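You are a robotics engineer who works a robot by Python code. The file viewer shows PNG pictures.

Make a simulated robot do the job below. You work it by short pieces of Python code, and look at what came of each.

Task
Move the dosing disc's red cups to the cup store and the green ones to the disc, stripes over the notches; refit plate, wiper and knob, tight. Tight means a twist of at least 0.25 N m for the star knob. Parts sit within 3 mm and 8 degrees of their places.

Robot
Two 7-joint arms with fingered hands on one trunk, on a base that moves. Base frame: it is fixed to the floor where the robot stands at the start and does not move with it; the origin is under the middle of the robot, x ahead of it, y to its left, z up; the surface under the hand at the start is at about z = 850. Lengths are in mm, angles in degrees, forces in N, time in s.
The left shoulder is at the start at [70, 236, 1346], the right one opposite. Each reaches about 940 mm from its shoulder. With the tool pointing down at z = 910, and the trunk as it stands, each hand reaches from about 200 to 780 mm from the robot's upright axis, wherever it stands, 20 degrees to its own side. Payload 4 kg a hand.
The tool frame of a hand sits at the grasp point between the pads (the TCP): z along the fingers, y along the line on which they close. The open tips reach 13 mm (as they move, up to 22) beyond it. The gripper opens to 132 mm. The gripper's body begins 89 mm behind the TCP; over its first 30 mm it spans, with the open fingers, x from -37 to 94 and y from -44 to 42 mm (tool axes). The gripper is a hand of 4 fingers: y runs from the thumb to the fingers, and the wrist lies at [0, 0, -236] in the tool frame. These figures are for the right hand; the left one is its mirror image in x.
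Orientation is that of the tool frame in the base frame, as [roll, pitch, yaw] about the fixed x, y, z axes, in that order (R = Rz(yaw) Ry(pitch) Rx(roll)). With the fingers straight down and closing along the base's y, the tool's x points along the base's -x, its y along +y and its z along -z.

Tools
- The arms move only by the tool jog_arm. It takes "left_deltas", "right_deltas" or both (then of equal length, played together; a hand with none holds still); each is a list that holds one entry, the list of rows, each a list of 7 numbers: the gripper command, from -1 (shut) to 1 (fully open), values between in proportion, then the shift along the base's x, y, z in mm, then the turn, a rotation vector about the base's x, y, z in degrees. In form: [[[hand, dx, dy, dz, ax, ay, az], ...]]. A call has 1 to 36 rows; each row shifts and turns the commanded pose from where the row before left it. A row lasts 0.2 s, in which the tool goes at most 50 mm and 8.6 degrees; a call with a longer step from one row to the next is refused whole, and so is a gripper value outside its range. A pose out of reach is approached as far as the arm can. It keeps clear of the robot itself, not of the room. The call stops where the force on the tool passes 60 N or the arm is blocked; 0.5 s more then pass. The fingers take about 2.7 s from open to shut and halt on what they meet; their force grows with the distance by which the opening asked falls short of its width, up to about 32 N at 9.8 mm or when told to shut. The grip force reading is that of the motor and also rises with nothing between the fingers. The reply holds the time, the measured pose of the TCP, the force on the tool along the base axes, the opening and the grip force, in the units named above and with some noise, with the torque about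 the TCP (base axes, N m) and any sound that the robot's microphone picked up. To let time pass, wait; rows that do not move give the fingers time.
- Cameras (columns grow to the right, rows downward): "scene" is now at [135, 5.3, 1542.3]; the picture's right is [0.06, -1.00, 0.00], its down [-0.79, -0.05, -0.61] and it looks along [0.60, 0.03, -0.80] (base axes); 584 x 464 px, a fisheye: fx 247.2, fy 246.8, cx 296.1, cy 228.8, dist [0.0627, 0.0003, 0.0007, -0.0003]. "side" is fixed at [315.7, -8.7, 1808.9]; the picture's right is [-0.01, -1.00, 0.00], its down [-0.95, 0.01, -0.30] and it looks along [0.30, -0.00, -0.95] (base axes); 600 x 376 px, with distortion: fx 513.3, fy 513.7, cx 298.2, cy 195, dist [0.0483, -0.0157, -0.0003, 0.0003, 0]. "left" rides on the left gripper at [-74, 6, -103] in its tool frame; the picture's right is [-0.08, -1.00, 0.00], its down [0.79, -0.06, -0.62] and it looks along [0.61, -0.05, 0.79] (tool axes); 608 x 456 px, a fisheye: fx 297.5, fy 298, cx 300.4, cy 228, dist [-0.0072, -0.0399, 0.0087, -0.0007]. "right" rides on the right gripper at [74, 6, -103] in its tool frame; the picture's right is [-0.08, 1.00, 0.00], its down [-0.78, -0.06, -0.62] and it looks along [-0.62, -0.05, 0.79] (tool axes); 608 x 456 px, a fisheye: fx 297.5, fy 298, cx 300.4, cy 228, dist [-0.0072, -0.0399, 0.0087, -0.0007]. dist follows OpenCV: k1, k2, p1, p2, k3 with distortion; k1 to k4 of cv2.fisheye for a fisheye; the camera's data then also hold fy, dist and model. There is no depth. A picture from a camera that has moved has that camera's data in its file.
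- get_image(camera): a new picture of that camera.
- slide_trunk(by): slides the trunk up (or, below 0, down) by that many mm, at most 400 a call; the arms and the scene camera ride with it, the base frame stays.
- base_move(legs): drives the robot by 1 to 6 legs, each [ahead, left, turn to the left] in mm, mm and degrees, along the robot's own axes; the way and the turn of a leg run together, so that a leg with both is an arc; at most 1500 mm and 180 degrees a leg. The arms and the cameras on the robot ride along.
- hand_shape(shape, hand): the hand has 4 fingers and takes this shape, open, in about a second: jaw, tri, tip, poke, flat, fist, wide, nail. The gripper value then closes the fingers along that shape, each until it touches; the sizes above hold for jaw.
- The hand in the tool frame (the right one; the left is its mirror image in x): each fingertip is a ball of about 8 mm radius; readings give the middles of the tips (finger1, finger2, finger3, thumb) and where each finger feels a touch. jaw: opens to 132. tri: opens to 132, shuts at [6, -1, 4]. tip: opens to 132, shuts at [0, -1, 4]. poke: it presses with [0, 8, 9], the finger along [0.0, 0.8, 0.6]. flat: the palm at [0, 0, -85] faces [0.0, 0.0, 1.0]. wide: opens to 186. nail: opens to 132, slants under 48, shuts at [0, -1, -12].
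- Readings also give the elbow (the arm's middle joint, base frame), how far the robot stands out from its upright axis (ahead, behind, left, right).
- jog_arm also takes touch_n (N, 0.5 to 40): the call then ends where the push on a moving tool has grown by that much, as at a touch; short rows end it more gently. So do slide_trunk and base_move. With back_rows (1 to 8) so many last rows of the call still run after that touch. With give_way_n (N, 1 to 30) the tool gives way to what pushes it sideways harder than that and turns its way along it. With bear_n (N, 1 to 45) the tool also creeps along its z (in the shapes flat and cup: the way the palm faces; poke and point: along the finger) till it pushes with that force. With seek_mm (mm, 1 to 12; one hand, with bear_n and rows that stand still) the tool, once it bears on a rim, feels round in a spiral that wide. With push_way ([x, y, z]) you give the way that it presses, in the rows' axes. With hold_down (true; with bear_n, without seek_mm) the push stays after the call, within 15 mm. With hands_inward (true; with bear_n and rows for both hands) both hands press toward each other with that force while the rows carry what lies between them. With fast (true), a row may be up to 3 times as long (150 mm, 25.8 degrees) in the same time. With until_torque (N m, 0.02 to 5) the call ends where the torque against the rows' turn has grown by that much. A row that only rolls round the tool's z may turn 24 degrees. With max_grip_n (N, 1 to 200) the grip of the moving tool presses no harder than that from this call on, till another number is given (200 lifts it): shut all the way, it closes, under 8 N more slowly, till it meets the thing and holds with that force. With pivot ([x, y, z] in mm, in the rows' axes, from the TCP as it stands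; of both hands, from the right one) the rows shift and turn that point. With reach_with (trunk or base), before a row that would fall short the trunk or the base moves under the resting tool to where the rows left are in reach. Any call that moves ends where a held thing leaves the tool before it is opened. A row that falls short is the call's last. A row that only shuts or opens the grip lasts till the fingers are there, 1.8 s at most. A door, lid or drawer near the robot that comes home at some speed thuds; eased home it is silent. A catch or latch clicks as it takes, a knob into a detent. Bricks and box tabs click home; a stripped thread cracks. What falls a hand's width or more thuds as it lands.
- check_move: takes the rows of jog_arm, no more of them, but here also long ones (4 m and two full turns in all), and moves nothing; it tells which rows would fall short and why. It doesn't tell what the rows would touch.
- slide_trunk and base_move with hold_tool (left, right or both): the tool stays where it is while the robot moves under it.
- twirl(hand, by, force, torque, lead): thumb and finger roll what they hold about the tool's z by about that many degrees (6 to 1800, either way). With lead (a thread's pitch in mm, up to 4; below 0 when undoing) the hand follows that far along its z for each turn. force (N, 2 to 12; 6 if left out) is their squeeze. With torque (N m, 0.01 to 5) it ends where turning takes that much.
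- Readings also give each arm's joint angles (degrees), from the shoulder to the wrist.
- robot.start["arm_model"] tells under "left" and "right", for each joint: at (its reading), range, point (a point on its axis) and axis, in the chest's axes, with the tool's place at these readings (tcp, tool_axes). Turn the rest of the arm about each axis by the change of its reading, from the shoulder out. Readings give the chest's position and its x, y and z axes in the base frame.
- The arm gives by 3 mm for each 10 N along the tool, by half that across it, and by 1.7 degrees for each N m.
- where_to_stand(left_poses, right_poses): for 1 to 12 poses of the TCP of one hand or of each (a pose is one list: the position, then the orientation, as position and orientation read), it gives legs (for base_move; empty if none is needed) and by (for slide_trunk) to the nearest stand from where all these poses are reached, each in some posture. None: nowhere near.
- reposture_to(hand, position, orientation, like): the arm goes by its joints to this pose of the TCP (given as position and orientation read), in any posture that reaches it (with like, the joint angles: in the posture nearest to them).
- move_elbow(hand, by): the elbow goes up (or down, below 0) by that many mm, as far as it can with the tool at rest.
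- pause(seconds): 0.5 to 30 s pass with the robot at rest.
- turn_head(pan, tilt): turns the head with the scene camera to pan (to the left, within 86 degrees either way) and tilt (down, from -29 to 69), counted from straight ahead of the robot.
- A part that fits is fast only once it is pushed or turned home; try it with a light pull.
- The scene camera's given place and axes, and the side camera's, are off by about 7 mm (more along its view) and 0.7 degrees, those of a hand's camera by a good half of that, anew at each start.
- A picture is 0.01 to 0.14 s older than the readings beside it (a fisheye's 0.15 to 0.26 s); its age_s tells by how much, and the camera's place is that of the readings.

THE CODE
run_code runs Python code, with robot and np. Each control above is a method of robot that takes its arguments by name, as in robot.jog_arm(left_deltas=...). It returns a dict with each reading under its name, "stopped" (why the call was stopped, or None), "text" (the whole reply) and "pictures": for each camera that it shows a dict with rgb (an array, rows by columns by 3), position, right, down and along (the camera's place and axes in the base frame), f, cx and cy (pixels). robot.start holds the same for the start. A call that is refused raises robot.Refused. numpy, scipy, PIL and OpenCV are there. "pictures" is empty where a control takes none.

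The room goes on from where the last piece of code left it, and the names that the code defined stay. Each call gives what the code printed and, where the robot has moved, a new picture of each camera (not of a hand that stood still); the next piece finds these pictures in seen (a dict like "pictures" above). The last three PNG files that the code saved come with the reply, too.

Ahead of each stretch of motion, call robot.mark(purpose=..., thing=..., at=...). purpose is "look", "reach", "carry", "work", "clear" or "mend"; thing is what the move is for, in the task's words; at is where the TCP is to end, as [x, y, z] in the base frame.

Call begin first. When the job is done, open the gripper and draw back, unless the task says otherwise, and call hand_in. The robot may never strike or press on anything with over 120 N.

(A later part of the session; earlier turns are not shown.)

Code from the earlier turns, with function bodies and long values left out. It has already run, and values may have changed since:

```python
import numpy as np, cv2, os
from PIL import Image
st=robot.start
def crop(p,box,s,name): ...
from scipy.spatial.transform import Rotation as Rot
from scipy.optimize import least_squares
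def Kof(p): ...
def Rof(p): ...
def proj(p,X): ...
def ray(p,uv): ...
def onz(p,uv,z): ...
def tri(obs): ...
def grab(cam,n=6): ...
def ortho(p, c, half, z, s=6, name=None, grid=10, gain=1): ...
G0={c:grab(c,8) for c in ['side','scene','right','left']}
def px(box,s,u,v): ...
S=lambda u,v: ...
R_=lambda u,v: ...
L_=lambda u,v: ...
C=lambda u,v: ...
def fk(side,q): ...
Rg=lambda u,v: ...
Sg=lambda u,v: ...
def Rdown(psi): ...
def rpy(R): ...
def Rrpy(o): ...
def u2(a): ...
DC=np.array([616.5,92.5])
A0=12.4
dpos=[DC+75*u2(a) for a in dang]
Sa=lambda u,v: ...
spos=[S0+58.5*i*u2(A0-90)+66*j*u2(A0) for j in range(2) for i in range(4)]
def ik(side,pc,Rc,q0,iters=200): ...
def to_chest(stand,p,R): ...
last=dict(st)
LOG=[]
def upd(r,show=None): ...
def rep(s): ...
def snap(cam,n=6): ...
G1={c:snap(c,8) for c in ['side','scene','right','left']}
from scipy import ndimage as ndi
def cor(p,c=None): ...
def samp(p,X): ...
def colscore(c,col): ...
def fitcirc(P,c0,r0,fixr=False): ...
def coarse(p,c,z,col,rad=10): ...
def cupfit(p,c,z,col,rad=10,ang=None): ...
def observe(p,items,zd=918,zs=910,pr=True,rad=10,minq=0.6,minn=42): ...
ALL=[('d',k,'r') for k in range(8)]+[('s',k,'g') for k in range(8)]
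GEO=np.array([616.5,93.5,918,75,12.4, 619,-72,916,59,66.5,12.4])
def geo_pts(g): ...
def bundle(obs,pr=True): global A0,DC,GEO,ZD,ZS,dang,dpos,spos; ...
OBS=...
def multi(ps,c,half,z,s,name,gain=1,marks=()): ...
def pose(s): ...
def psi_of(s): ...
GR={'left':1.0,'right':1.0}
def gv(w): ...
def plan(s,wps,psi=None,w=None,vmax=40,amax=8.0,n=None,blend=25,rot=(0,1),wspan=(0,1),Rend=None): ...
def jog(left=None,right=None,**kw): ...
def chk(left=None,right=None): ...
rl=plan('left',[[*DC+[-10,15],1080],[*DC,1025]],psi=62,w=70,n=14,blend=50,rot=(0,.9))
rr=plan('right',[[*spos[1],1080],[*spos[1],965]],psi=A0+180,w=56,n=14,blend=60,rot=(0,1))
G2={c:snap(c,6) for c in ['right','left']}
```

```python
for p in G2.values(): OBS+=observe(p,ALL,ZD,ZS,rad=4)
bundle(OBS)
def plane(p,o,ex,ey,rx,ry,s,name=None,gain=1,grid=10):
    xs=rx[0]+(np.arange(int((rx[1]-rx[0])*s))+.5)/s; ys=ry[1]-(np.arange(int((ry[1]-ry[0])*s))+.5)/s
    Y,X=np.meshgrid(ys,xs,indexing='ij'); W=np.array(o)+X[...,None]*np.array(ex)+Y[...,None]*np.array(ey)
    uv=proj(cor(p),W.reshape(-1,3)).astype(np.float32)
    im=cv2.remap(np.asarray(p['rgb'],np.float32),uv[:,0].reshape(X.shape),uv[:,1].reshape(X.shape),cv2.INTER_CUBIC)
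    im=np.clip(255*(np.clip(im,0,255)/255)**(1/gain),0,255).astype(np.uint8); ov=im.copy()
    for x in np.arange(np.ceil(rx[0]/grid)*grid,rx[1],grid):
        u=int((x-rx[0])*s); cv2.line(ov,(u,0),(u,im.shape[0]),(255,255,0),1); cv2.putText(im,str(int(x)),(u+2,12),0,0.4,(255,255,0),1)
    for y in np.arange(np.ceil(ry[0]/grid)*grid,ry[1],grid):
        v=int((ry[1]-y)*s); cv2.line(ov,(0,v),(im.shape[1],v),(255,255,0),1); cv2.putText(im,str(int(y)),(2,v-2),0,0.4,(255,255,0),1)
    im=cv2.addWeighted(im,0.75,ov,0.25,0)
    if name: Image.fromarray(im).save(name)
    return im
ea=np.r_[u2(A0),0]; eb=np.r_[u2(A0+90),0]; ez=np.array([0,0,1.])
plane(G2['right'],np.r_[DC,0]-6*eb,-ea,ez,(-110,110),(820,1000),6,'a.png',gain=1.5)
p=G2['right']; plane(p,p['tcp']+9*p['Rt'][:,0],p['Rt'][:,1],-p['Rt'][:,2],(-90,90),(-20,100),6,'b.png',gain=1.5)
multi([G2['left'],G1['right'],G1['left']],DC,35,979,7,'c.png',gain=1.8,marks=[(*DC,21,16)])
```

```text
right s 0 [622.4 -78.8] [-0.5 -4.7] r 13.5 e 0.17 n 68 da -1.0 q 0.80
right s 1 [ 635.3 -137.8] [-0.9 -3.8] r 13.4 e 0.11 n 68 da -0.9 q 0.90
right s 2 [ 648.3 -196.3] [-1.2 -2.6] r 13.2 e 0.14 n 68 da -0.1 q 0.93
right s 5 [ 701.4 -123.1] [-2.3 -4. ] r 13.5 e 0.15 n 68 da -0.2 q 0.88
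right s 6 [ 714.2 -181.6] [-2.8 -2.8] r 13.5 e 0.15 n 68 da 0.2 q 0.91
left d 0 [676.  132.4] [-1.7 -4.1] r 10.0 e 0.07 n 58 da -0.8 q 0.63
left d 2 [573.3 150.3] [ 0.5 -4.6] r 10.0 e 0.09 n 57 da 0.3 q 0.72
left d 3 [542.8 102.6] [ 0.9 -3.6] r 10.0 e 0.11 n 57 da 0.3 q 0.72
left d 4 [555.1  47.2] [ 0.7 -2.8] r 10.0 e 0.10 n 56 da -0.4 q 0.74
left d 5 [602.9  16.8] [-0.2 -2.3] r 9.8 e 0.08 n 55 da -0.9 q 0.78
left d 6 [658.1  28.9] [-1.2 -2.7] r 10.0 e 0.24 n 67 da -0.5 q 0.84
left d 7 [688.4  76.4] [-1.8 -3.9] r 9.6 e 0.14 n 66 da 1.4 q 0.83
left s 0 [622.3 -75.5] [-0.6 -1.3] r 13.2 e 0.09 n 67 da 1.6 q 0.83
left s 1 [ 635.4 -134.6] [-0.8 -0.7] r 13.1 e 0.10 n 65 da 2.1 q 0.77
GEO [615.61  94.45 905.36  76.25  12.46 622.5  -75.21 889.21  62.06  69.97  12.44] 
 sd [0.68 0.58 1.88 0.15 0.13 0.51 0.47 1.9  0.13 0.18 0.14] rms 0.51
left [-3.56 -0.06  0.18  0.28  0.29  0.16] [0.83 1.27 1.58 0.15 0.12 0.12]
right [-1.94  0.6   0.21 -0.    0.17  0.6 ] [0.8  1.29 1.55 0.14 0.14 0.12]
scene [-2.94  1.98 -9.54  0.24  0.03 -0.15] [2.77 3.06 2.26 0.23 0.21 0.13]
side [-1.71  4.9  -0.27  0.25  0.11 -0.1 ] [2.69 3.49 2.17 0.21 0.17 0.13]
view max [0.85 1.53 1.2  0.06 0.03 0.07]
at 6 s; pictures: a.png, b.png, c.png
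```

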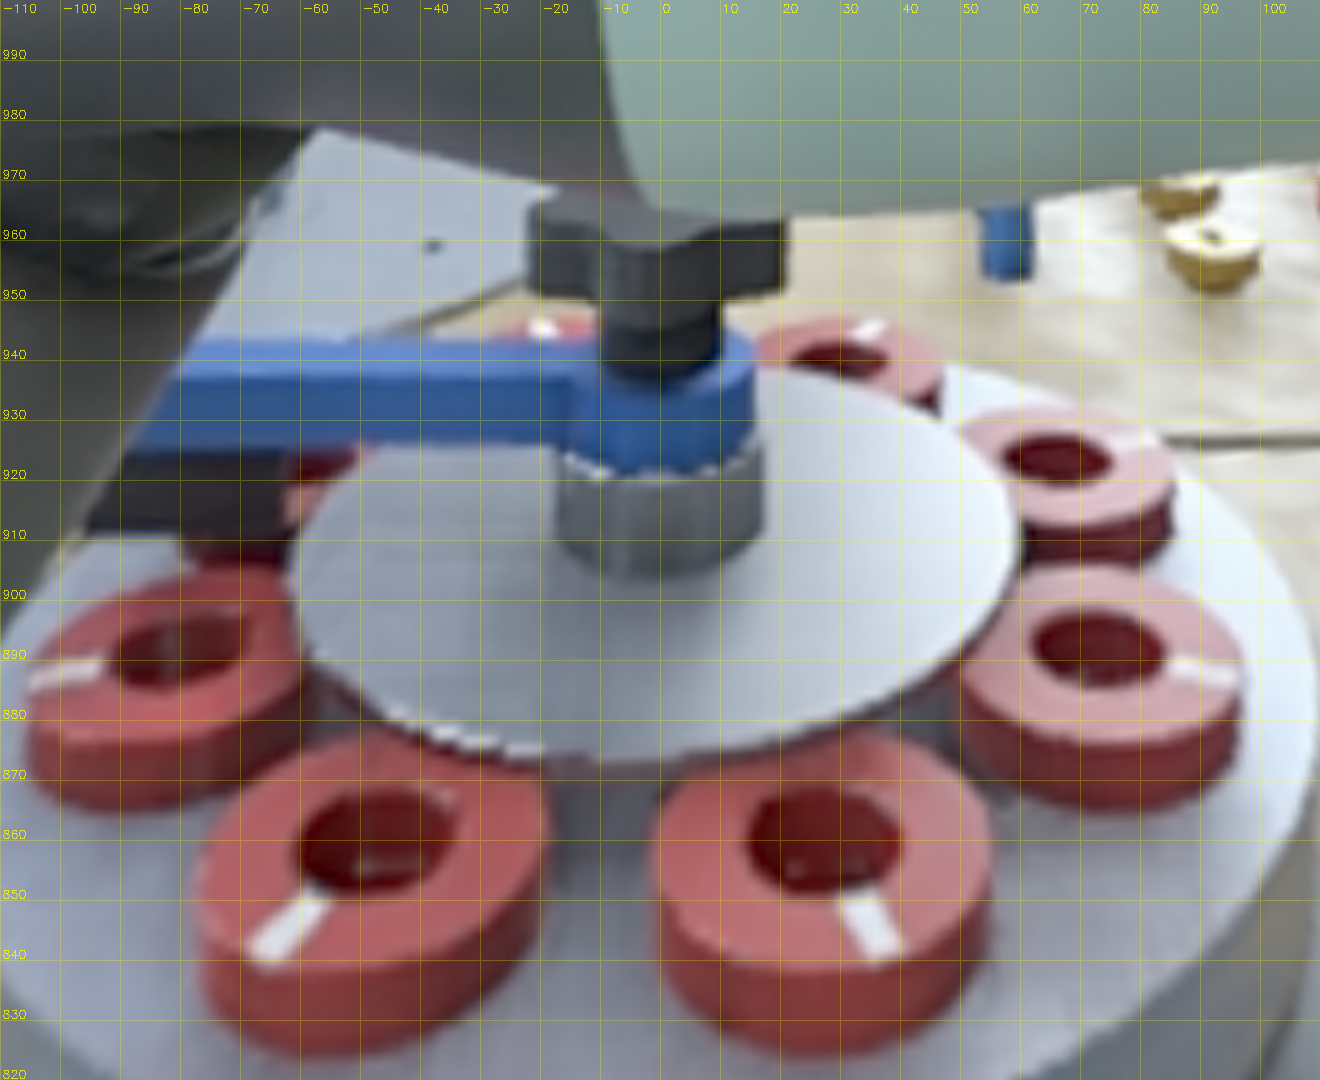

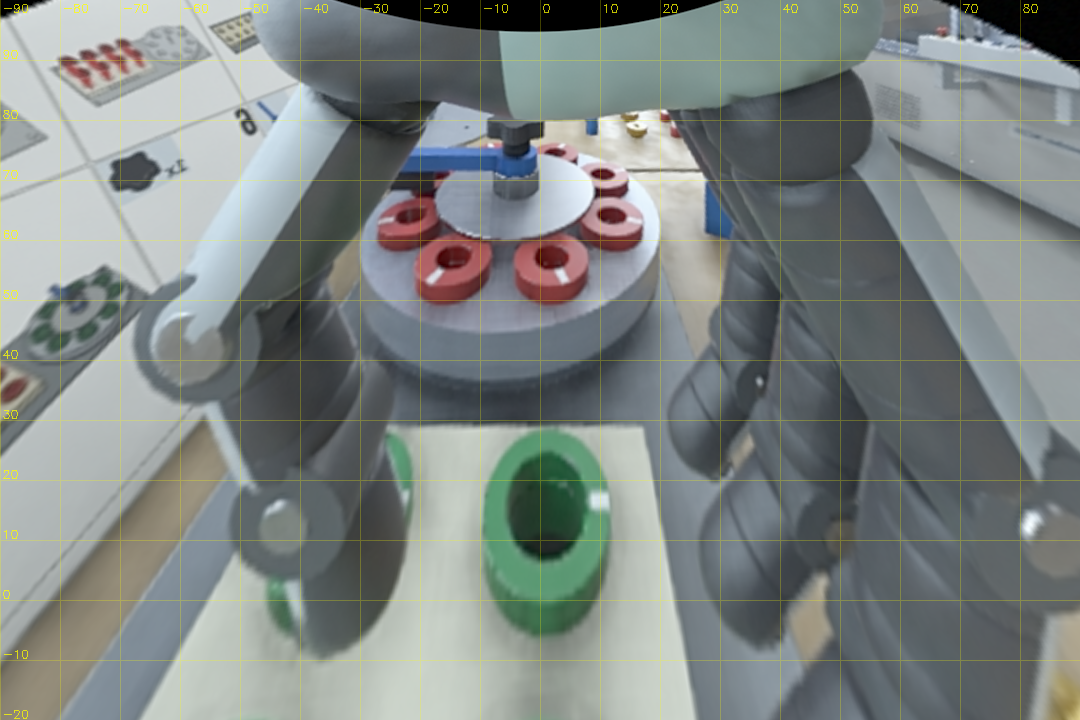

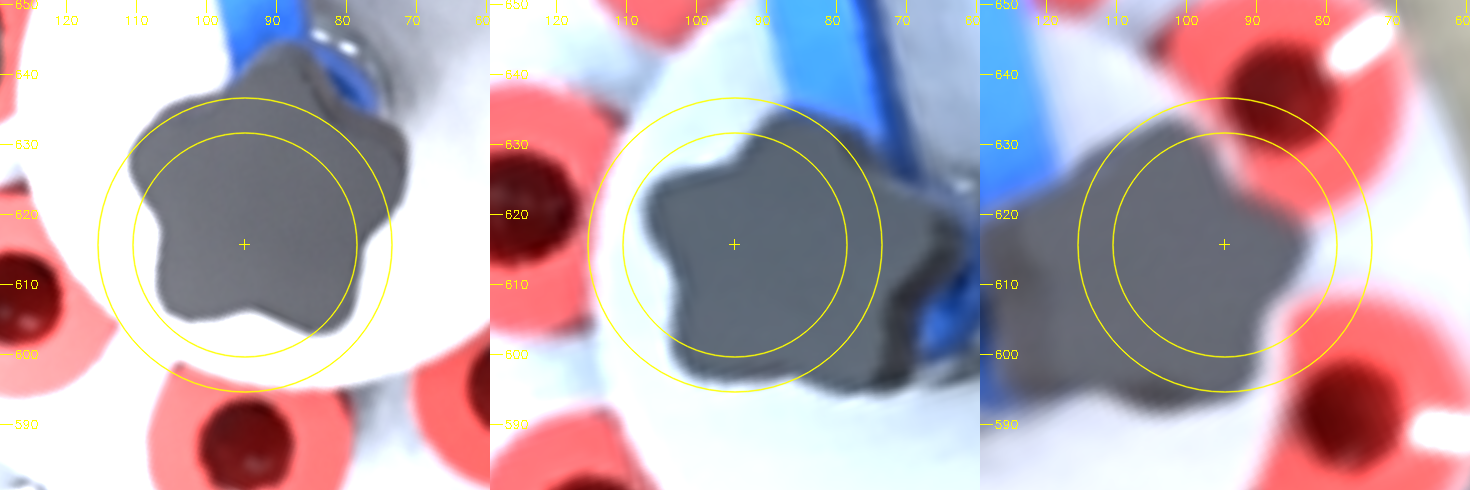

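```python
multi([G2['left'],G1['right'],G1['left']],DC,35,966.5,7,'c.png',gain=1.8,marks=[(*DC,22,16)])
def tips_overlay(p,tips,box,s,name,gain=1.6):
    q=cor(p); im=np.array(crop(p,box,s,name)); im=np.ascontiguousarray((255*(im/255.)**(1/gain)).astype(np.uint8))
    for t in tips:
        X=p['tcp']+p['Rt']@np.array(t); d=X-q['position']; D=np.linalg.norm(d); d/=D
        a=np.cross(d,[0,0,1]); a/=np.linalg.norm(a); b=np.cross(d,a); th=np.radians(np.arange(0,360,10))
        rr=8/np.sqrt(1-64/D**2); uv=proj(q,X+rr*(np.outer(np.cos(th),a)+np.outer(np.sin(th),b)))
        for u in (uv-box[:2]+.5)*s-.5: cv2.circle(im,(int(round(u[0])),int(round(u[1]))),1,(255,255,0),-1)
    Image.fromarray(im).save(name)
tips_overlay(G2['left'],last['left_fingertips'],(170,120,440,280),5,'a.png')
tips_overlay(G2['right'],last['right_fingertips'],(190,120,440,280),5,'b.png')
print(G2['left']['position'],G2['left']['tcp'],G2['left']['Rt'].T@(G2['left']['position']-G2['left']['tcp']))
print(G2['right']['Rt'].T@(G2['right']['position']-G2['right']['tcp']))
for p in (G1['left'],G1['right']): print(p['Rt'].T@(p['position']-p['tcp']))
```

```text
[ 680.4   63.1 1131. ] [ 615.    94.1 1028.5] [ -72.83979162    2.84939042 -102.13058176]
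[  74.08938672    5.6848696  -102.91970187]
[ -73.10432689    5.9065619  -106.15582846]
[  76.44484537    4.93966598 -104.14257207]
at 6 s; pictures: c.png, a.png, b.png
```

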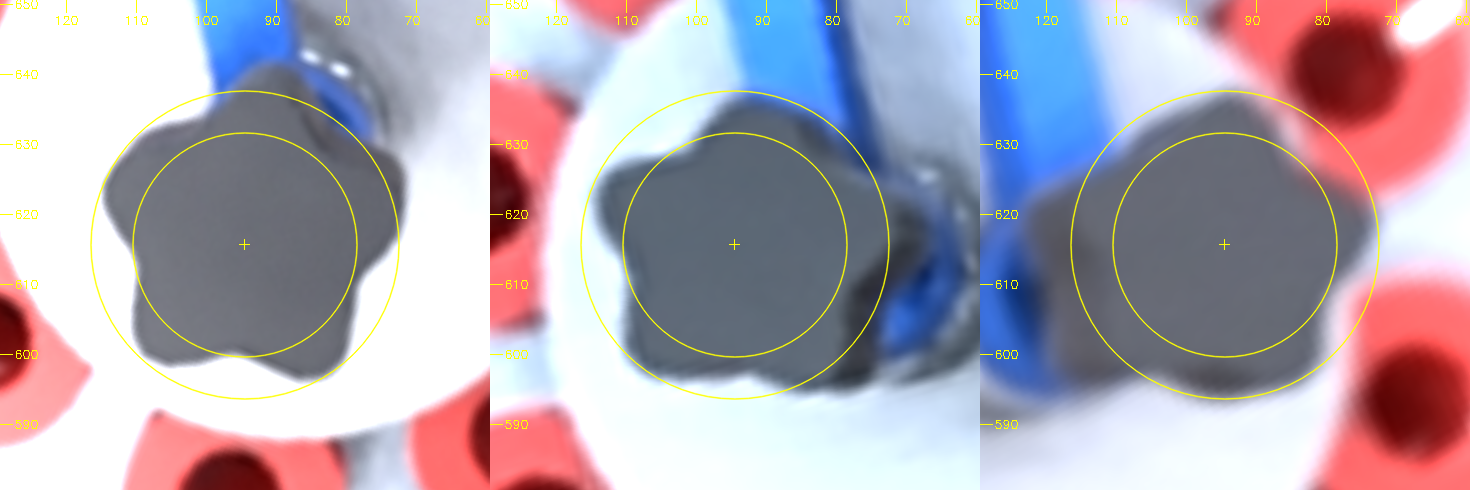

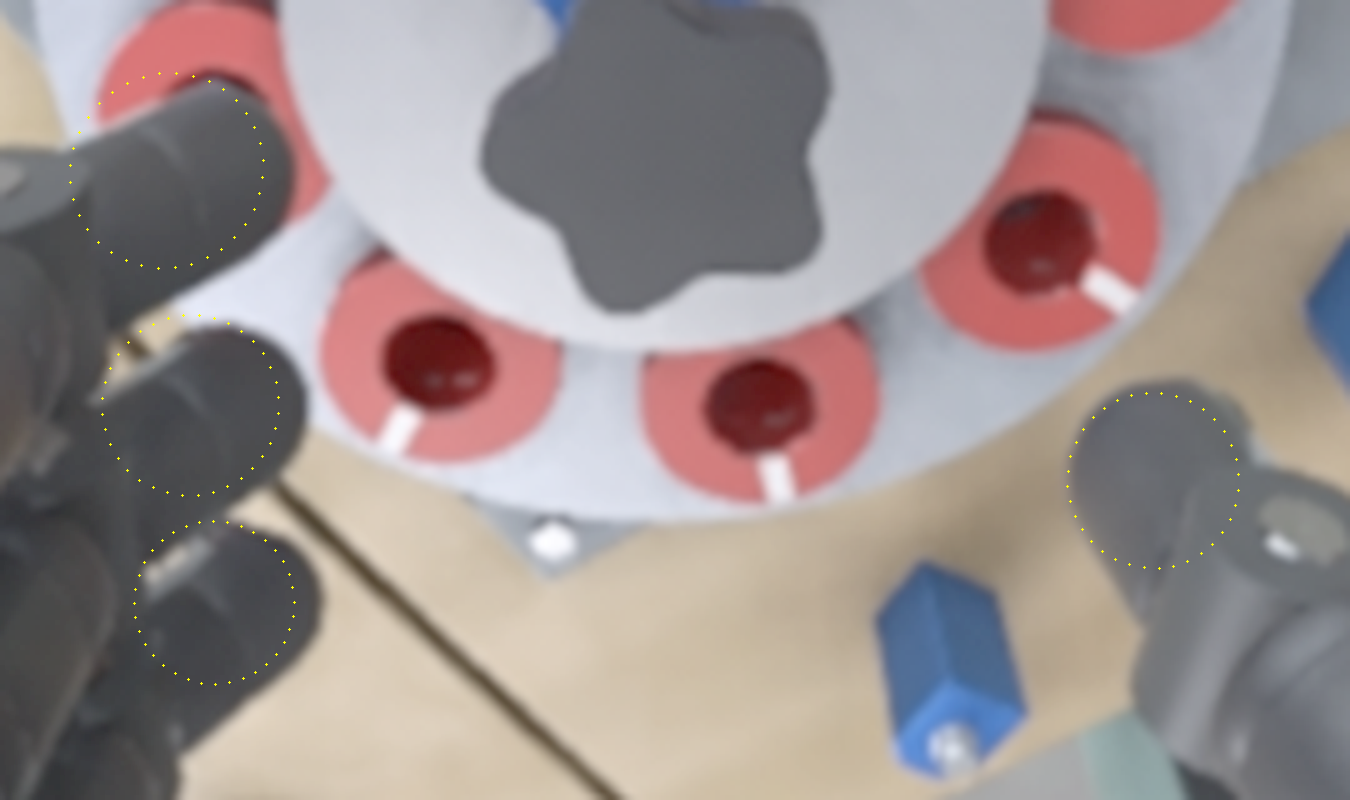

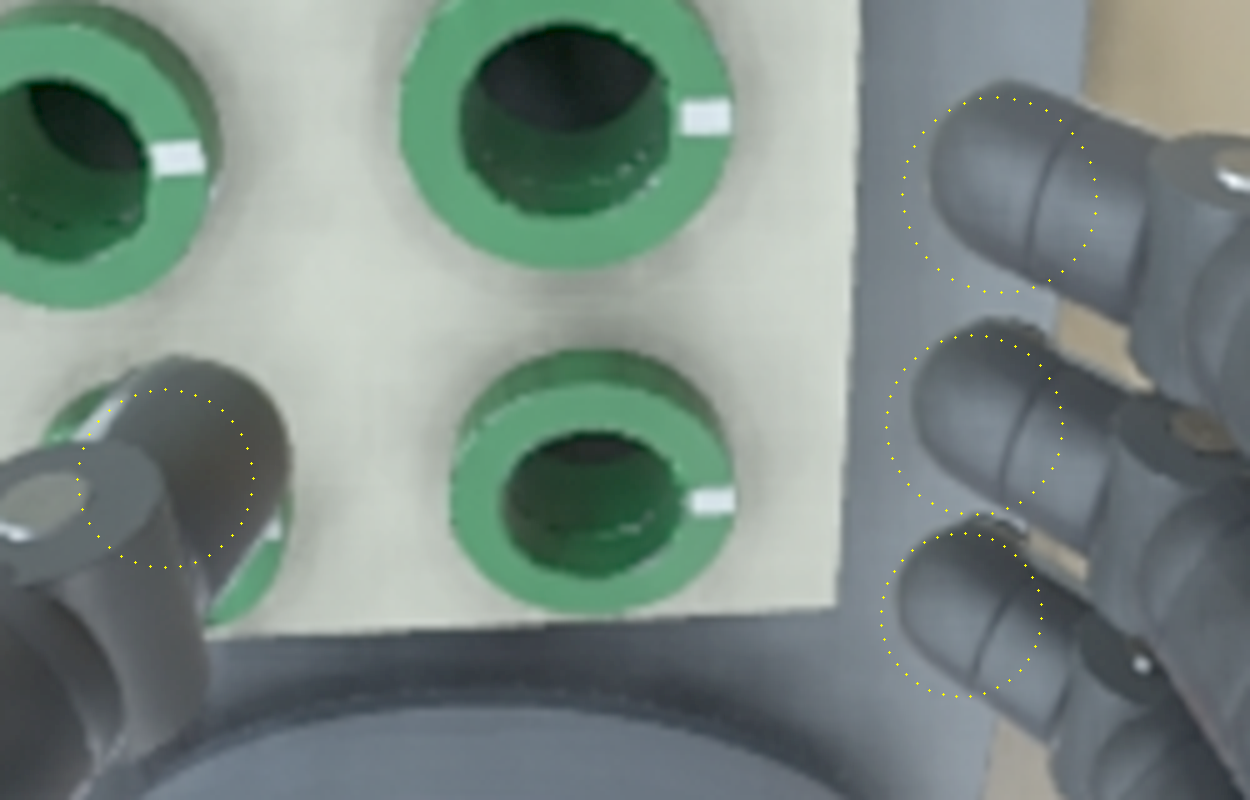

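```python
r=upd(robot.pause(seconds=0.5)); rep('left'); rep('right')
for s in ('left','right'):
    p=snap(s,2); print(s,p['position'],p['Rt'].T@(p['position']-p['tcp']),(Rof(p)@p['Rt']).round(4).tolist())
    x,R,_,_=fk(s,last[s+'_joint angles']); Cx=np.array(last['chest axes']).T; print('  fk',Cx@x+last['chest position'])
print(last['chest position'],last['chest axes'],last['robot x, y, heading'])
print(robot.get_image(camera='left').keys())
```

```text
left t 6.3 p [ 615.2   94.1 1028.4] psi 62.1 z [ 0.003 -0.006] F [-1.0, 0.1, 0.2] T [0.03, 0.02, -0.03] w 69.8 gf 0.1 
   q [111.4, 6.1, -121.5, 90.5, -60.4, 20.7, -134.0] tips [[-22.6, 43.0, 5.4], [0.1, 42.9, 5.0], [23.4, 43.2, 5.2], [0.5, -44.2, 4.1]]
right t 6.3 p [ 634.7 -135.6  967. ] psi 192.5 z [-0.004  0.003] F [-0.2, 0.0, 0.0] T [0.01, 0.03, 0.03] w 56.0 gf 0.1 
   q [106.7, 35.7, -126.0, 104.0, -61.5, 7.0, -26.6] tips [[22.6, 35.5, 4.8], [-0.1, 35.2, 5.0], [-22.4, 36.1, 4.8], [0.3, -37.5, 3.0]]
left [ 680.6   63.1 1130.9] [ -72.83979162    2.84939042 -102.13058176] [[-0.0782, -0.9969, 0.0013], [0.7837, -0.0623, -0.618], [0.6162, -0.0473, 0.7862]]
  fk [ 611.37030143   91.83763183 1029.56404537]
right [ 645.4 -209.3 1069.8] [  73.90962816    5.86494045 -103.0387759 ] [[-0.0788, 0.9969, -0.0], [-0.7854, -0.0621, -0.6159], [-0.614, -0.0485, 0.7878]]
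  fk [ 631.56169462 -136.14577696  969.05005658]
[93.0, -13.1, 1344.0] [[0.9845, 0.1753, -0.0041], [-0.1753, 0.9845, 0.0009], [0.0042, -0.0002, 1.0]] [88.9, -12.4, 10.1]
dict_keys(['stopped', 'text', 'taken', 'pictures'])
at 6 s; pictures: scene, side
```

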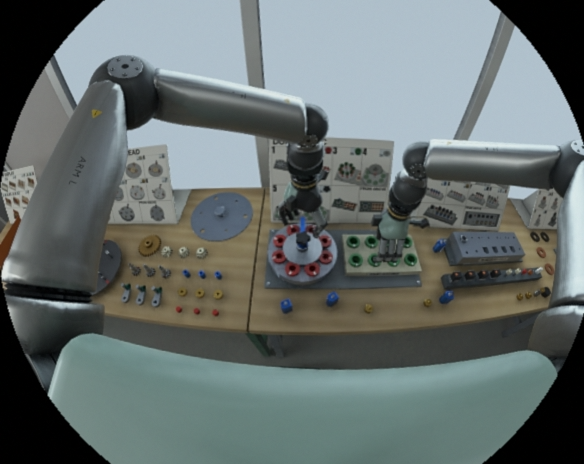

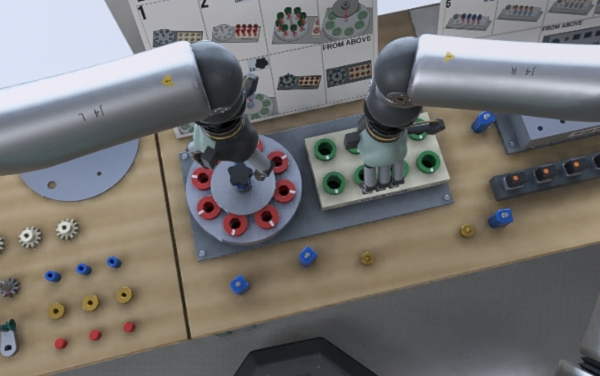

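```python
def orth(M): U,_,V=np.linalg.svd(np.array(M,float)); return U@V
MNT={'right':(np.array([74,6,-103.]),orth([[-0.0785,0.9969,0],[-0.7854,-0.0619,-0.6159],[-0.614,-0.0484,0.7878]])),
     'left':(np.array([-74,6,-103.]),orth([[-0.0785,-0.9969,0],[0.7854,-0.0619,-0.6159],[0.614,-0.0484,0.7878]]))}
for s in('left','right'):
    G0[s]['tcp']=np.array(st[s+'_position']); G0[s]['Rt']=Rrpy(st[s+'_orientation'])
    G0[s]['position']=st['pictures'][s]['position'] if False else G0[s]['position']
HV=[G[s] for G in(G0,G1,G2) for s in('left','right')]
for p in HV:
    p.setdefault('given',p['position'].copy())
    print(p['cam'],(p['given']-p['tcp']-p['Rt']@MNT[p['cam']][0]).round(1),Rot.from_matrix(Rof(p).T@MNT[p['cam']][1]@p['Rt'].T).as_rotvec(degrees=True).round(2))
print(st['pictures']['left']['position'],G0['left']['given'],r['pictures'].keys())
def use(mode):
    for p in HV: p['position']=p['given'] if mode=='A' else p['tcp']+p['Rt']@MNT[p['cam']][0]
use('B'); bundle(OBS); use('A'); bundle(OBS)
```

```text
left [ 0.4 -1.5  0.8] [-0.02  0.02 -0.18]
right [-0.9 -1.1  1.4] [ 0.03 -0.07  0.04]
left [-0.9 -0.2  3.2] [ 0.03  0.08 -0.01]
right [-2.2 -1.5  1.2] [ 0.06 -0.07  0.11]
left [-2.5 -2.2 -0.9] [ 0.12  0.08 -0.04]
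right [ 0.3 -0.  -0.1] [ 0.07  0.1  -0.01]
[ 508.   223.3 1267.7] [ 508.   223.3 1267.7] dict_keys([])
GEO [617.32  92.84 907.13  75.8   12.48 624.18 -75.98 891.32  61.75  69.62  12.45] 
 sd [0.66 0.57 1.9  0.14 0.13 0.5  0.47 1.92 0.13 0.18 0.13] rms 0.46
left [-1.01 -0.81  0.16  0.31  0.05  0.01] [0.8  1.29 1.59 0.15 0.11 0.11]
right [-3.56  0.92 -0.83  0.    0.22  0.64] [0.81 1.3  1.57 0.14 0.14 0.12]
scene [-1.94  1.   -6.    0.18 -0.04 -0.13] [2.67 2.95 2.23 0.23 0.21 0.13]
side [-1.97  3.1   3.51  0.22  0.03 -0.08] [2.69 3.18 2.17 0.19 0.17 0.13]
view max [0.37 0.5  0.32 0.05 0.01 0.04]
GEO [615.61  94.45 905.36  76.25  12.46 622.5  -75.21 889.21  62.06  69.97  12.44] 
 sd [0.68 0.58 1.88 0.15 0.13 0.51 0.47 1.9  0.13 0.18 0.14] rms 0.51
left [-3.56 -0.06  0.18  0.28  0.29  0.16] [0.83 1.27 1.58 0.15 0.12 0.12]
right [-1.94  0.6   0.21 -0.    0.17  0.6 ] [0.8  1.29 1.55 0.14 0.14 0.12]
scene [-2.94  1.98 -9.54  0.24  0.03 -0.15] [2.77 3.06 2.26 0.23 0.21 0.13]
side [-1.71  4.9  -0.27  0.25  0.11 -0.1 ] [2.69 3.49 2.17 0.21 0.17 0.13]
view max [0.85 1.53 1.2  0.06 0.03 0.07]
at 6 s; pictures: none, as the robot has not moved
```

```python
def snap(cam,n=5):
    p=grab(cam,n); p['cam']=cam
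    if cam in('left','right'):
        p['tcp']=np.array(last[cam+'_position']); p['Rt']=Rrpy(last[cam+'_orientation']); p['given']=p['position'].copy()
        p['Rt']=orth(Rof(p).T@MNT[cam][1]+p['Rt'])
        p['position']=p['tcp']+p['Rt']@MNT[cam][0]; p['right'],p['down'],p['along']=MNT[cam][1]@p['Rt'].T
        p['tips']=last[cam+'_fingertips']
    return p
use('B'); bundle(OBS,pr=False)
robot.mark(purpose='reach',thing='star knob',at=[*map(float,DC),965.5])
jog(left=plan('left',[[*DC,965.5]],psi=63,w=58,vmax=20)); rep('left')
K0=snap('left'); OBS+=observe(K0,ALL,ZD,ZS,rad=4)
multi([K0],DC,45,968,10,'a.png',gain=1.8,marks=[(*DC,22,16)])
plane(snap('right'),np.r_[DC,0]-6*eb,-ea,ez,(-80,80),(890,990),7,'b.png',gain=1.5);
```

```text
left t 7.8 p [616.6  90.2 964.6] psi 63.2 z [-0.005  0.009] F [0.2, 0.1, 0.3] T [0.04, 0.02, 0.02] w 57.7 gf 0.1 
   q [104.6, 3.2, -124.6, 85.9, -57.7, 16.8, -134.0] tips [[-23.0, 36.7, 4.6], [-0.6, 37.9, 4.7], [22.7, 36.9, 5.2], [-0.1, -38.9, 2.9]]
left d 5 [606.3  16.9] [ 2.2 -1.3] r 10.0 e 0.12 n 55 da -1.1 q 0.75
left d 6 [661.6  28.9] [ 0.8 -1.8] r 9.9 e 0.14 n 67 da -1.4 q 0.83
left d 7 [691.9  76. ] [-0.1 -3.6] r 9.6 e 0.25 n 67 da 2.5 q 0.82
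left s 0 [625.8 -75.3] [1.6 0.7] r 13.2 e 0.09 n 67 da 2.3 q 0.81
at 8 s; pictures: scene, left, side, a.png, b.png
```

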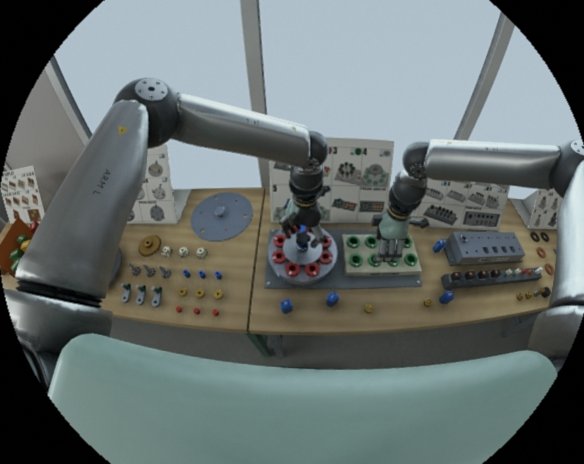

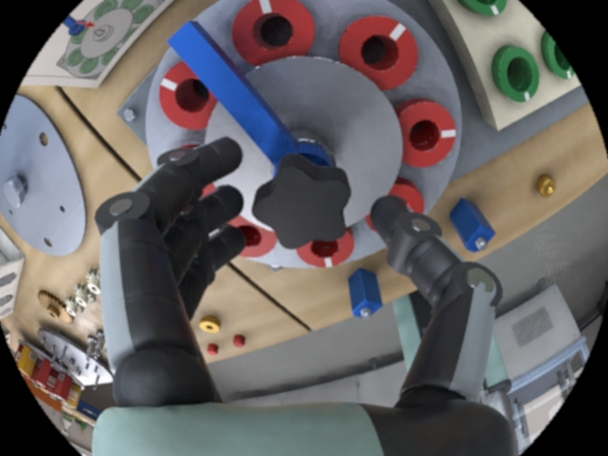

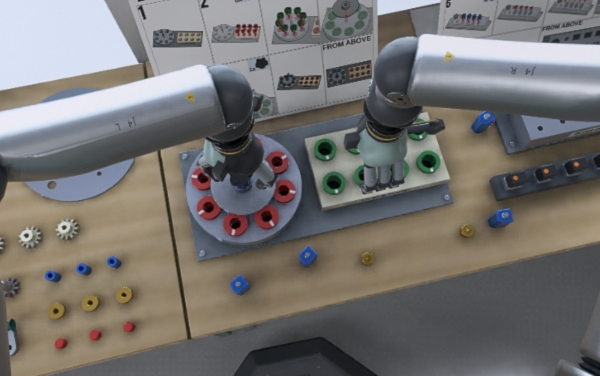

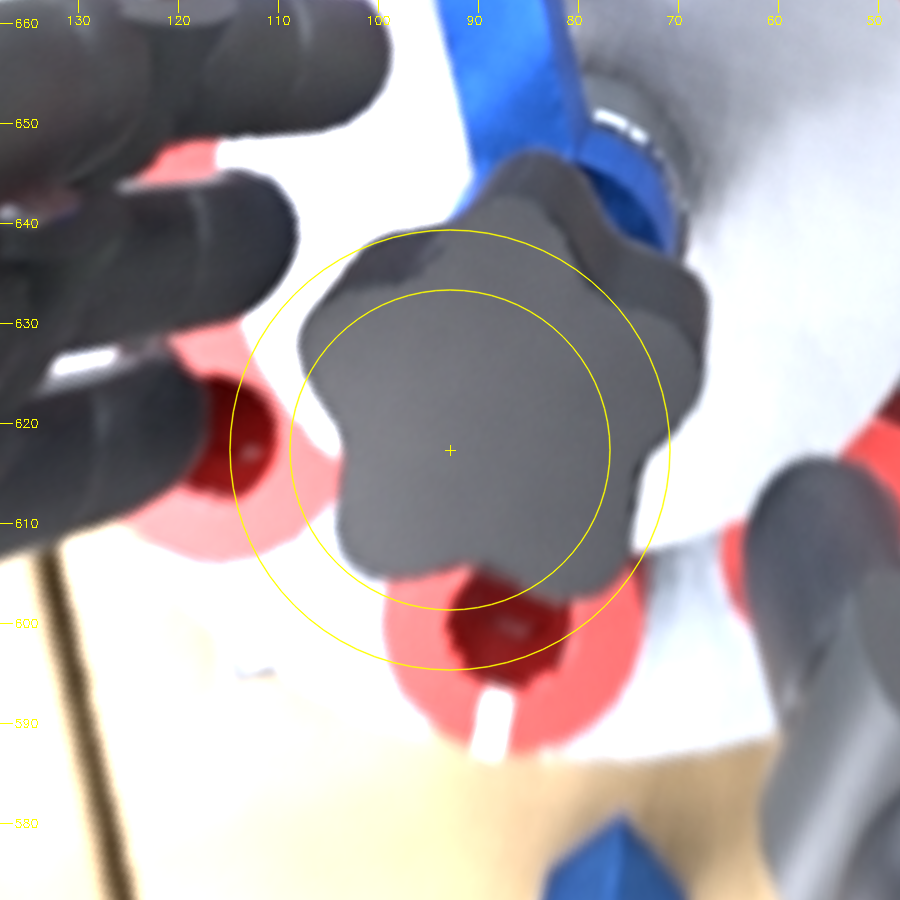

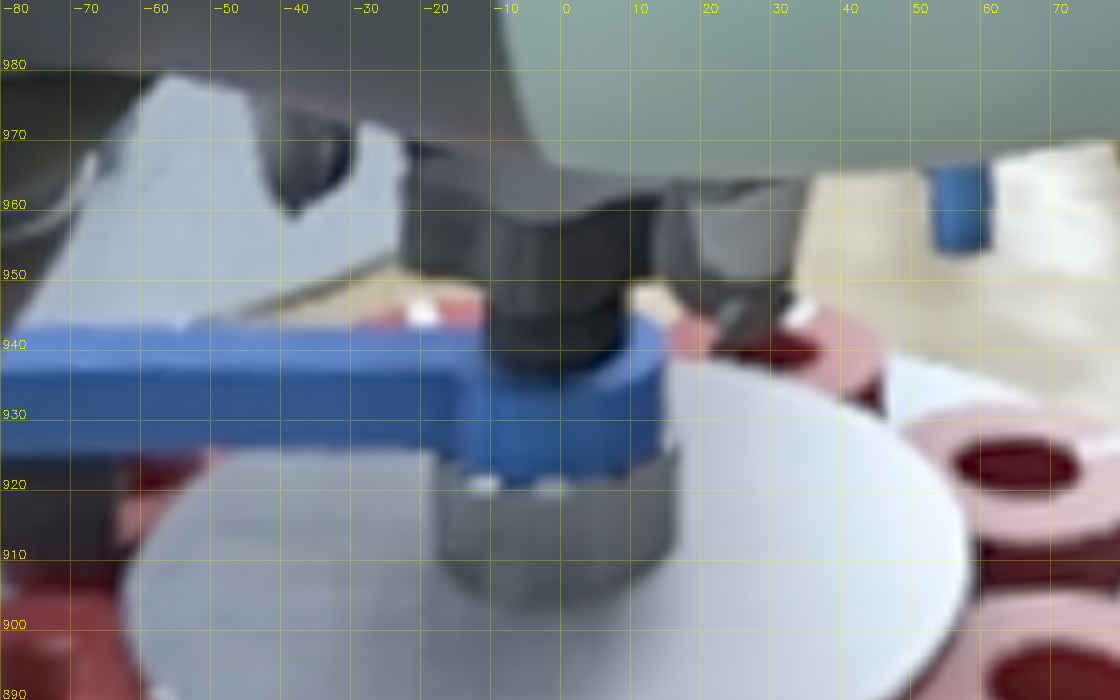

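```python
bundle(OBS)
for z in (960,963,966):
    pass
ims=[]
for z in (961,964):
    multi([K0,G2['left'],G1['right']],DC,32,z,7,'t.png',gain=1.8,marks=[(*DC,21.5,15.5)]); ims.append(np.array(Image.open('t.png')))
Image.fromarray(np.vstack(ims)).save('a.png'); os.remove('t.png')
print((K0['given']-K0['position']).round(1))
```

```text
GEO [617.27  93.53 905.29  76.08  12.44 624.15 -75.82 889.59  61.94  69.84  12.44] 
 sd [0.7  0.62 1.91 0.16 0.14 0.53 0.49 1.92 0.14 0.19 0.14] rms 0.89
left [-2.76 -0.07  0.42  0.2   0.03  0.  ] [1.03 1.37 1.62 0.16 0.12 0.12]
right [-3.63  0.2  -0.38  0.01  0.2   0.62] [0.83 1.29 1.57 0.14 0.14 0.13]
scene [-2.49  1.66 -7.23  0.19 -0.02 -0.12] [2.74 3.02 2.29 0.23 0.21 0.14]
side [-2.19  4.11  2.05  0.19  0.04 -0.09] [2.73 3.35 2.23 0.2  0.17 0.14]
view max [1.01 1.77 0.8  0.04 0.03 0.06]
[-0.6 -1.5  1.4]
at 8 s; pictures: a.png
```

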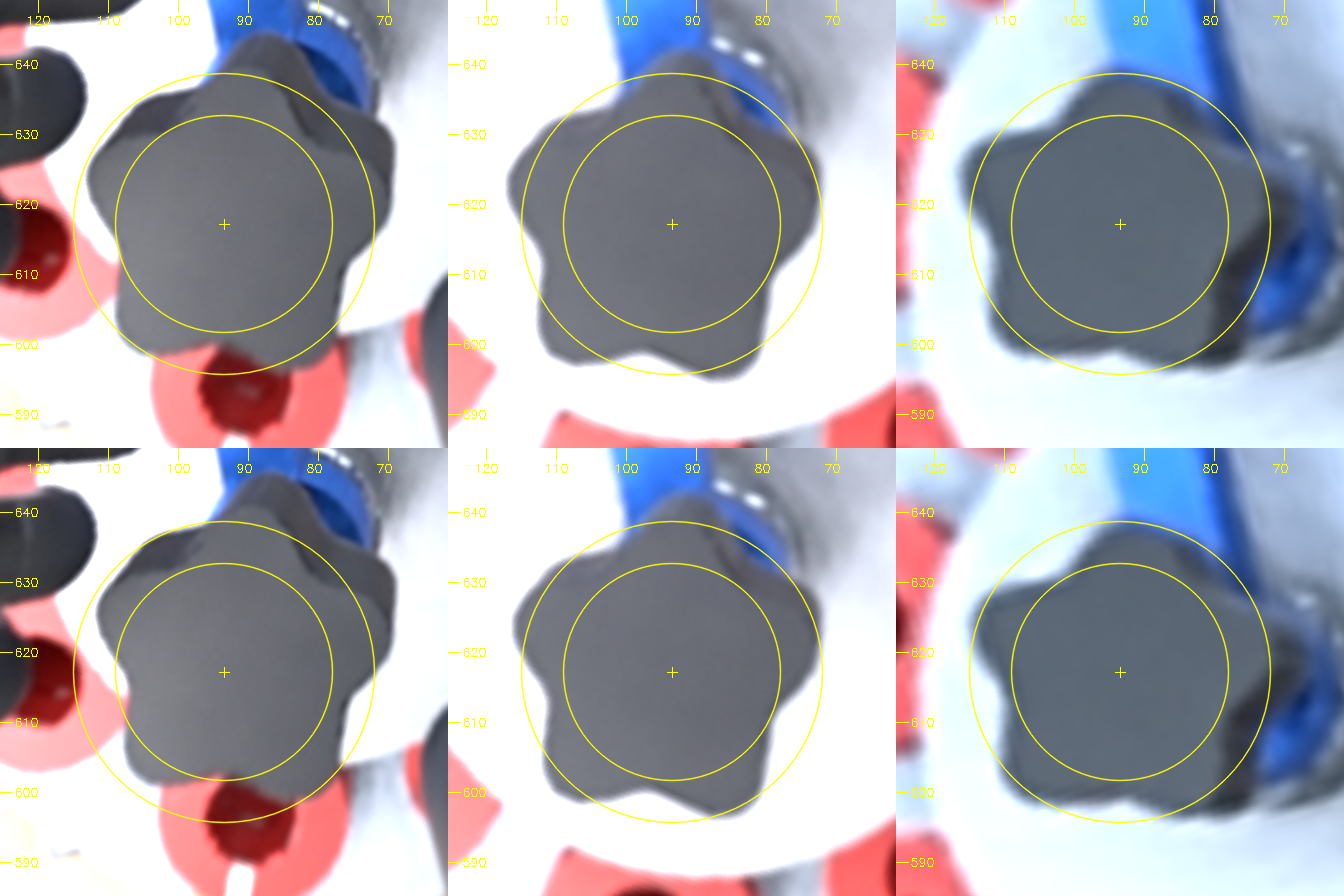

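```python
HV.append(K0)
def pnp(p,ol,sp=5,sa=0.1,pr=True):
    Pt=geo_pts(GEO); X=np.array([Pt[o[1]][o[2]] for o in ol]); uv=np.array([o[3] for o in ol]); q0=cor(p)
    def mk(e):
        q=dict(q0); q['position']=q0['position']+e[:3]; q['right'],q['down'],q['along']=Rof(q0)@Rot.from_rotvec(np.radians(e[3:])).as_matrix().T; return q
    f=lambda e:np.r_[((proj(mk(e),X)-uv)/0.25).ravel(),e[:3]/sp,e[3:]/sa]
    r=least_squares(f,np.zeros(6),loss='soft_l1',f_scale=1.5); sd=np.sqrt(np.diag(np.linalg.inv(r.jac.T@r.jac)))
    if pr: print(p['cam'],len(ol),'shift',r.x.round(2),'sd',sd.round(2),'px',(0.25*np.sqrt(np.mean(r.fun[:-6]**2))).round(2),'given-reading',(p['given']-p['position']).round(1))
    return r.x,mk(r.x)
for sa in (0.1,1):
    for p in HV: pnp(p,[o for o in OBS if o[0] is p],sa=sa)
    print()
```

```text
left 3 shift [-0.54  0.04 -0.84  0.01  0.    0.01] sd [0.72 0.76 1.48 0.1  0.1  0.08] px 0.06 given-reading [ 0.4 -1.5  0.8]
right 15 shift [-0.25 -0.49  0.73 -0.04 -0.02  0.05] sd [0.74 0.77 0.49 0.08 0.09 0.05] px 0.07 given-reading [-0.9 -1.1  1.4]
left 10 shift [ 0.3  -0.02 -0.27  0.01  0.02 -0.05] sd [0.68 0.48 0.97 0.09 0.1  0.06] px 0.1 given-reading [-0.9 -0.2  3.2]
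right 15 shift [ 0.16 -0.02  0.15 -0.    0.01 -0.01] sd [0.72 0.69 0.34 0.08 0.1  0.04] px 0.12 given-reading [-2.2 -1.5  1.2]
left 9 shift [-0.15 -1.24 -1.24  0.05  0.03  0.  ] sd [0.4  0.38 0.26 0.08 0.1  0.05] px 0.2 given-reading [-2.5 -2.2 -0.9]
right 5 shift [ 0.01  0.02 -0.16 -0.02 -0.    0.01] sd [0.33 0.32 0.32 0.1  0.1  0.06] px 0.09 given-reading [ 0.3 -0.  -0.1]
left 4 shift [-0.16  1.73  3.41  0.03 -0.01  0.05] sd [0.31 0.3  0.39 0.1  0.1  0.07] px 0.21 given-reading [-0.6 -1.5  1.4]

left 3 shift [-0.32 -0.28 -0.03  0.09  0.05  0.02] sd [3.57 2.36 3.57 0.47 0.59 0.17] px 0.05 given-reading [ 0.4 -1.5  0.8]
right 15 shift [-0.69 -0.11  0.67 -0.08 -0.07  0.03] sd [1.92 1.41 0.95 0.16 0.25 0.08] px 0.07 given-reading [-0.9 -1.1  1.4]
left 10 shift [ 1.17 -0.02  0.16  0.04  0.14 -0.07] sd [1.86 0.8  1.64 0.18 0.28 0.07] px 0.09 given-reading [-0.9 -0.2  3.2]
right 15 shift [ 0.77  0.12  0.25 -0.02  0.09 -0.01] sd [2.3  1.27 0.48 0.16 0.31 0.05] px 0.12 given-reading [-2.2 -1.5  1.2]
left 9 shift [ 0.47 -1.43 -1.43  0.09  0.18 -0.01] sd [1.13 0.59 0.49 0.13 0.28 0.05] px 0.19 given-reading [-2.5 -2.2 -0.9]
right 5 shift [ 0.44  0.82  0.32 -0.28  0.13  0.02] sd [1.21 1.15 0.74 0.37 0.37 0.09] px 0.07 given-reading [ 0.3 -0.  -0.1]
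left 4 shift [-0.5   1.35  3.8   0.17 -0.13  0.08] sd [1.38 0.65 0.66 0.22 0.48 0.09] px 0.19 given-reading [-0.6 -1.5  1.4]
at 8 s; pictures: none, as the robot has not moved
```

```python
K1=snap('left'); print(K1['given'],K0['given'],K1['age_s'],K0['age_s'],np.abs(K1['rgb']-K0['rgb']).mean())
ol=observe(K1,ALL,ZD,ZS,rad=4,minq=0.5,minn=35); pnp(K1,ol)
print(LOG[-1]['text'])
multi([K1],DC,110,ZD,5,'a.png',marks=[(*d,10,22) for d in dpos])
```

```text
[ 685.3   59.8 1068.4] [ 685.3   59.8 1068.4] 0.166 0.166 1.4734603435672518
left d 3 [544.3 104.6] [ 1.9 -2.2] r 10.1 e 0.18 n 41 da 0.9 q 0.51
left d 5 [605.6  18. ] [ 1.6 -0.6] r 10.1 e 0.12 n 55 da -1.1 q 0.75
left d 6 [661.5  30.2] [ 0.7 -1. ] r 10.1 e 0.14 n 67 da -1.4 q 0.82
left d 7 [692.2  77.9] [ 0.  -2.3] r 9.7 e 0.25 n 67 da 2.5 q 0.82
left s 0 [625.4 -75.2] [1.2 0.6] r 13.4 e 0.08 n 67 da 2.3 q 0.80
left 5 shift [-0.39  1.9   2.89 -0.07 -0.08  0.01] sd [0.35 0.32 0.39 0.1  0.12 0.06] px 0.31 given-reading [-0.6 -1.5  1.4]
t: 7.8
left_position: [616.6, 90.2, 964.6]
left_orientation: [179.7, -0.5, 153.2]
left_force: [0.2, 0.1, 0.3]
left_wrist_torque: [0.04, 0.02, 0.02]
left_width: 57.7
left_grip_force: 0.1
left_shape: jaw
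left_fingertips: [[-23.0, 36.7, 4.6], [-0.6, 37.9, 4.7], [22.7, 36.9, 5.2], [-0.1, -38.9, 2.9]]
left_joint angles: [104.6, 3.2, -124.6, 85.9, -57.7, 16.8, -134.0]
left_elbow: [452.6, 284.5, 1416.3]
right_position: [634.2, -135.1, 966.3]
right_orientation: [179.8, 0.2, -77.5]
right_force: [0.2, 0.5, -0.4]
right_wrist_torque: [0.03, 0.02, 0.0]
right_width: 56.0
right_grip_force: 0.2
right_shape: jaw
right_fingertips: [[22.6, 35.5, 4.8], [-0.1, 35.2, 5.0], [-22.4, 36.1, 4.8], [0.3, -37.5, 3.0]]
right_joint angles: [106.7, 35.7, -126.0, 103.9, -61.5, 7.0, -26.6]
right_elbow: [512.3, -359.1, 1411.5]
left joints allow a turn about the tool's z of: [50.0, -320.0]
trunk travel left (down, up): [-825.0, 115.0]
robot x, y, heading: [88.9, -12.4, 10.1]
stands out: [631.0, 288.0, 308.0, 501.0]
chest position: [93.2, -13.4, 1344.0]
chest axes: [[0.9845, 0.1753, -0.0043], [-0.1753, 0.9845, 0.0011], [0.0044, -0.0004, 1.0]]
head pan, tilt: [3.3, 52.5]
at 8 s; pictures: a.png
```

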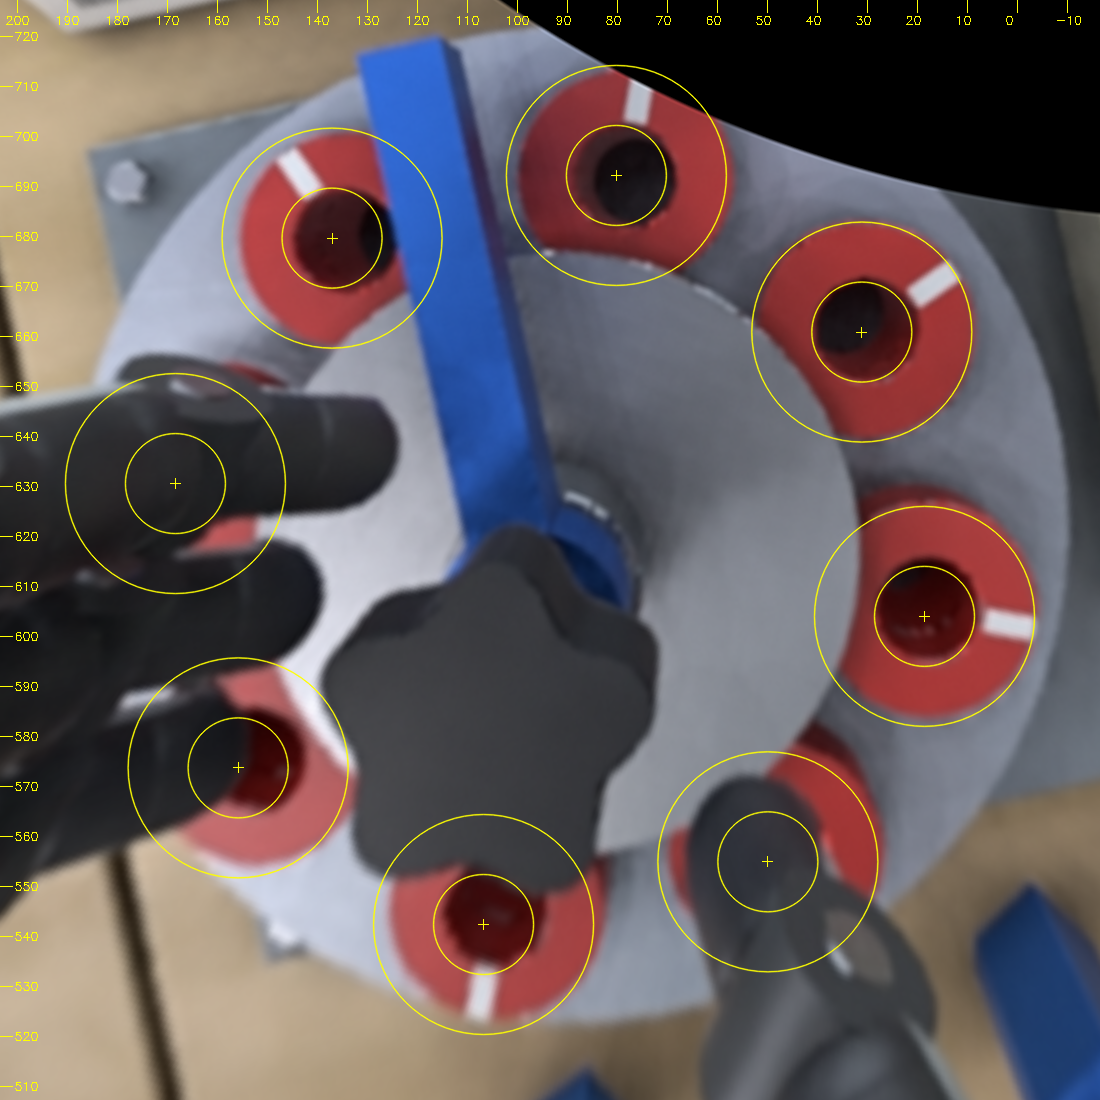

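```python
upd(robot.pause(seconds=0.5)); rep('left')
K2=snap('left'); print(K2['given'],K0['given'],K2['age_s'],np.abs(K2['rgb']-K0['rgb']).mean())
ol=observe(K2,ALL,ZD,ZS,rad=4,minq=0.5,minn=35); pnp(K2,ol);
```

```text
left t 8.3 p [616.6  90.4 965. ] psi 63.2 z [-0.004  0.008] F [0.4, 0.7, -0.2] T [-0.01, 0.01, -0.02] w 58.2 gf 0.0 
   q [104.6, 3.3, -124.6, 86.0, -57.7, 16.7, -134.0] tips [[-23.0, 36.7, 4.6], [-0.6, 37.9, 4.7], [22.7, 36.9, 5.2], [0.2, -38.8, 3.2]]
[ 685.1   60.  1068.9] [ 685.3   59.8 1068.4] 0.176 5.14560874499846
left d 5 [604.3  18.2] [ 0.3 -0.4] r 10.3 e 0.12 n 53 da -1.1 q 0.73
left d 6 [661.   30.7] [ 0.2 -0.4] r 10.2 e 0.10 n 67 da -1.3 q 0.81
left d 7 [692.4  79.2] [ 0.2 -1. ] r 9.9 e 0.22 n 67 da 2.0 q 0.81
left s 0 [624.4 -76.4] [ 0.3 -0.6] r 13.6 e 0.09 n 67 da 2.2 q 0.78
left 4 shift [-0.19  0.65  0.59  0.04 -0.01  0.06] sd [0.31 0.31 0.36 0.1  0.1  0.07] px 0.22 given-reading [-0.7 -1.5  1.4]
at 8 s; pictures: scene, side
```

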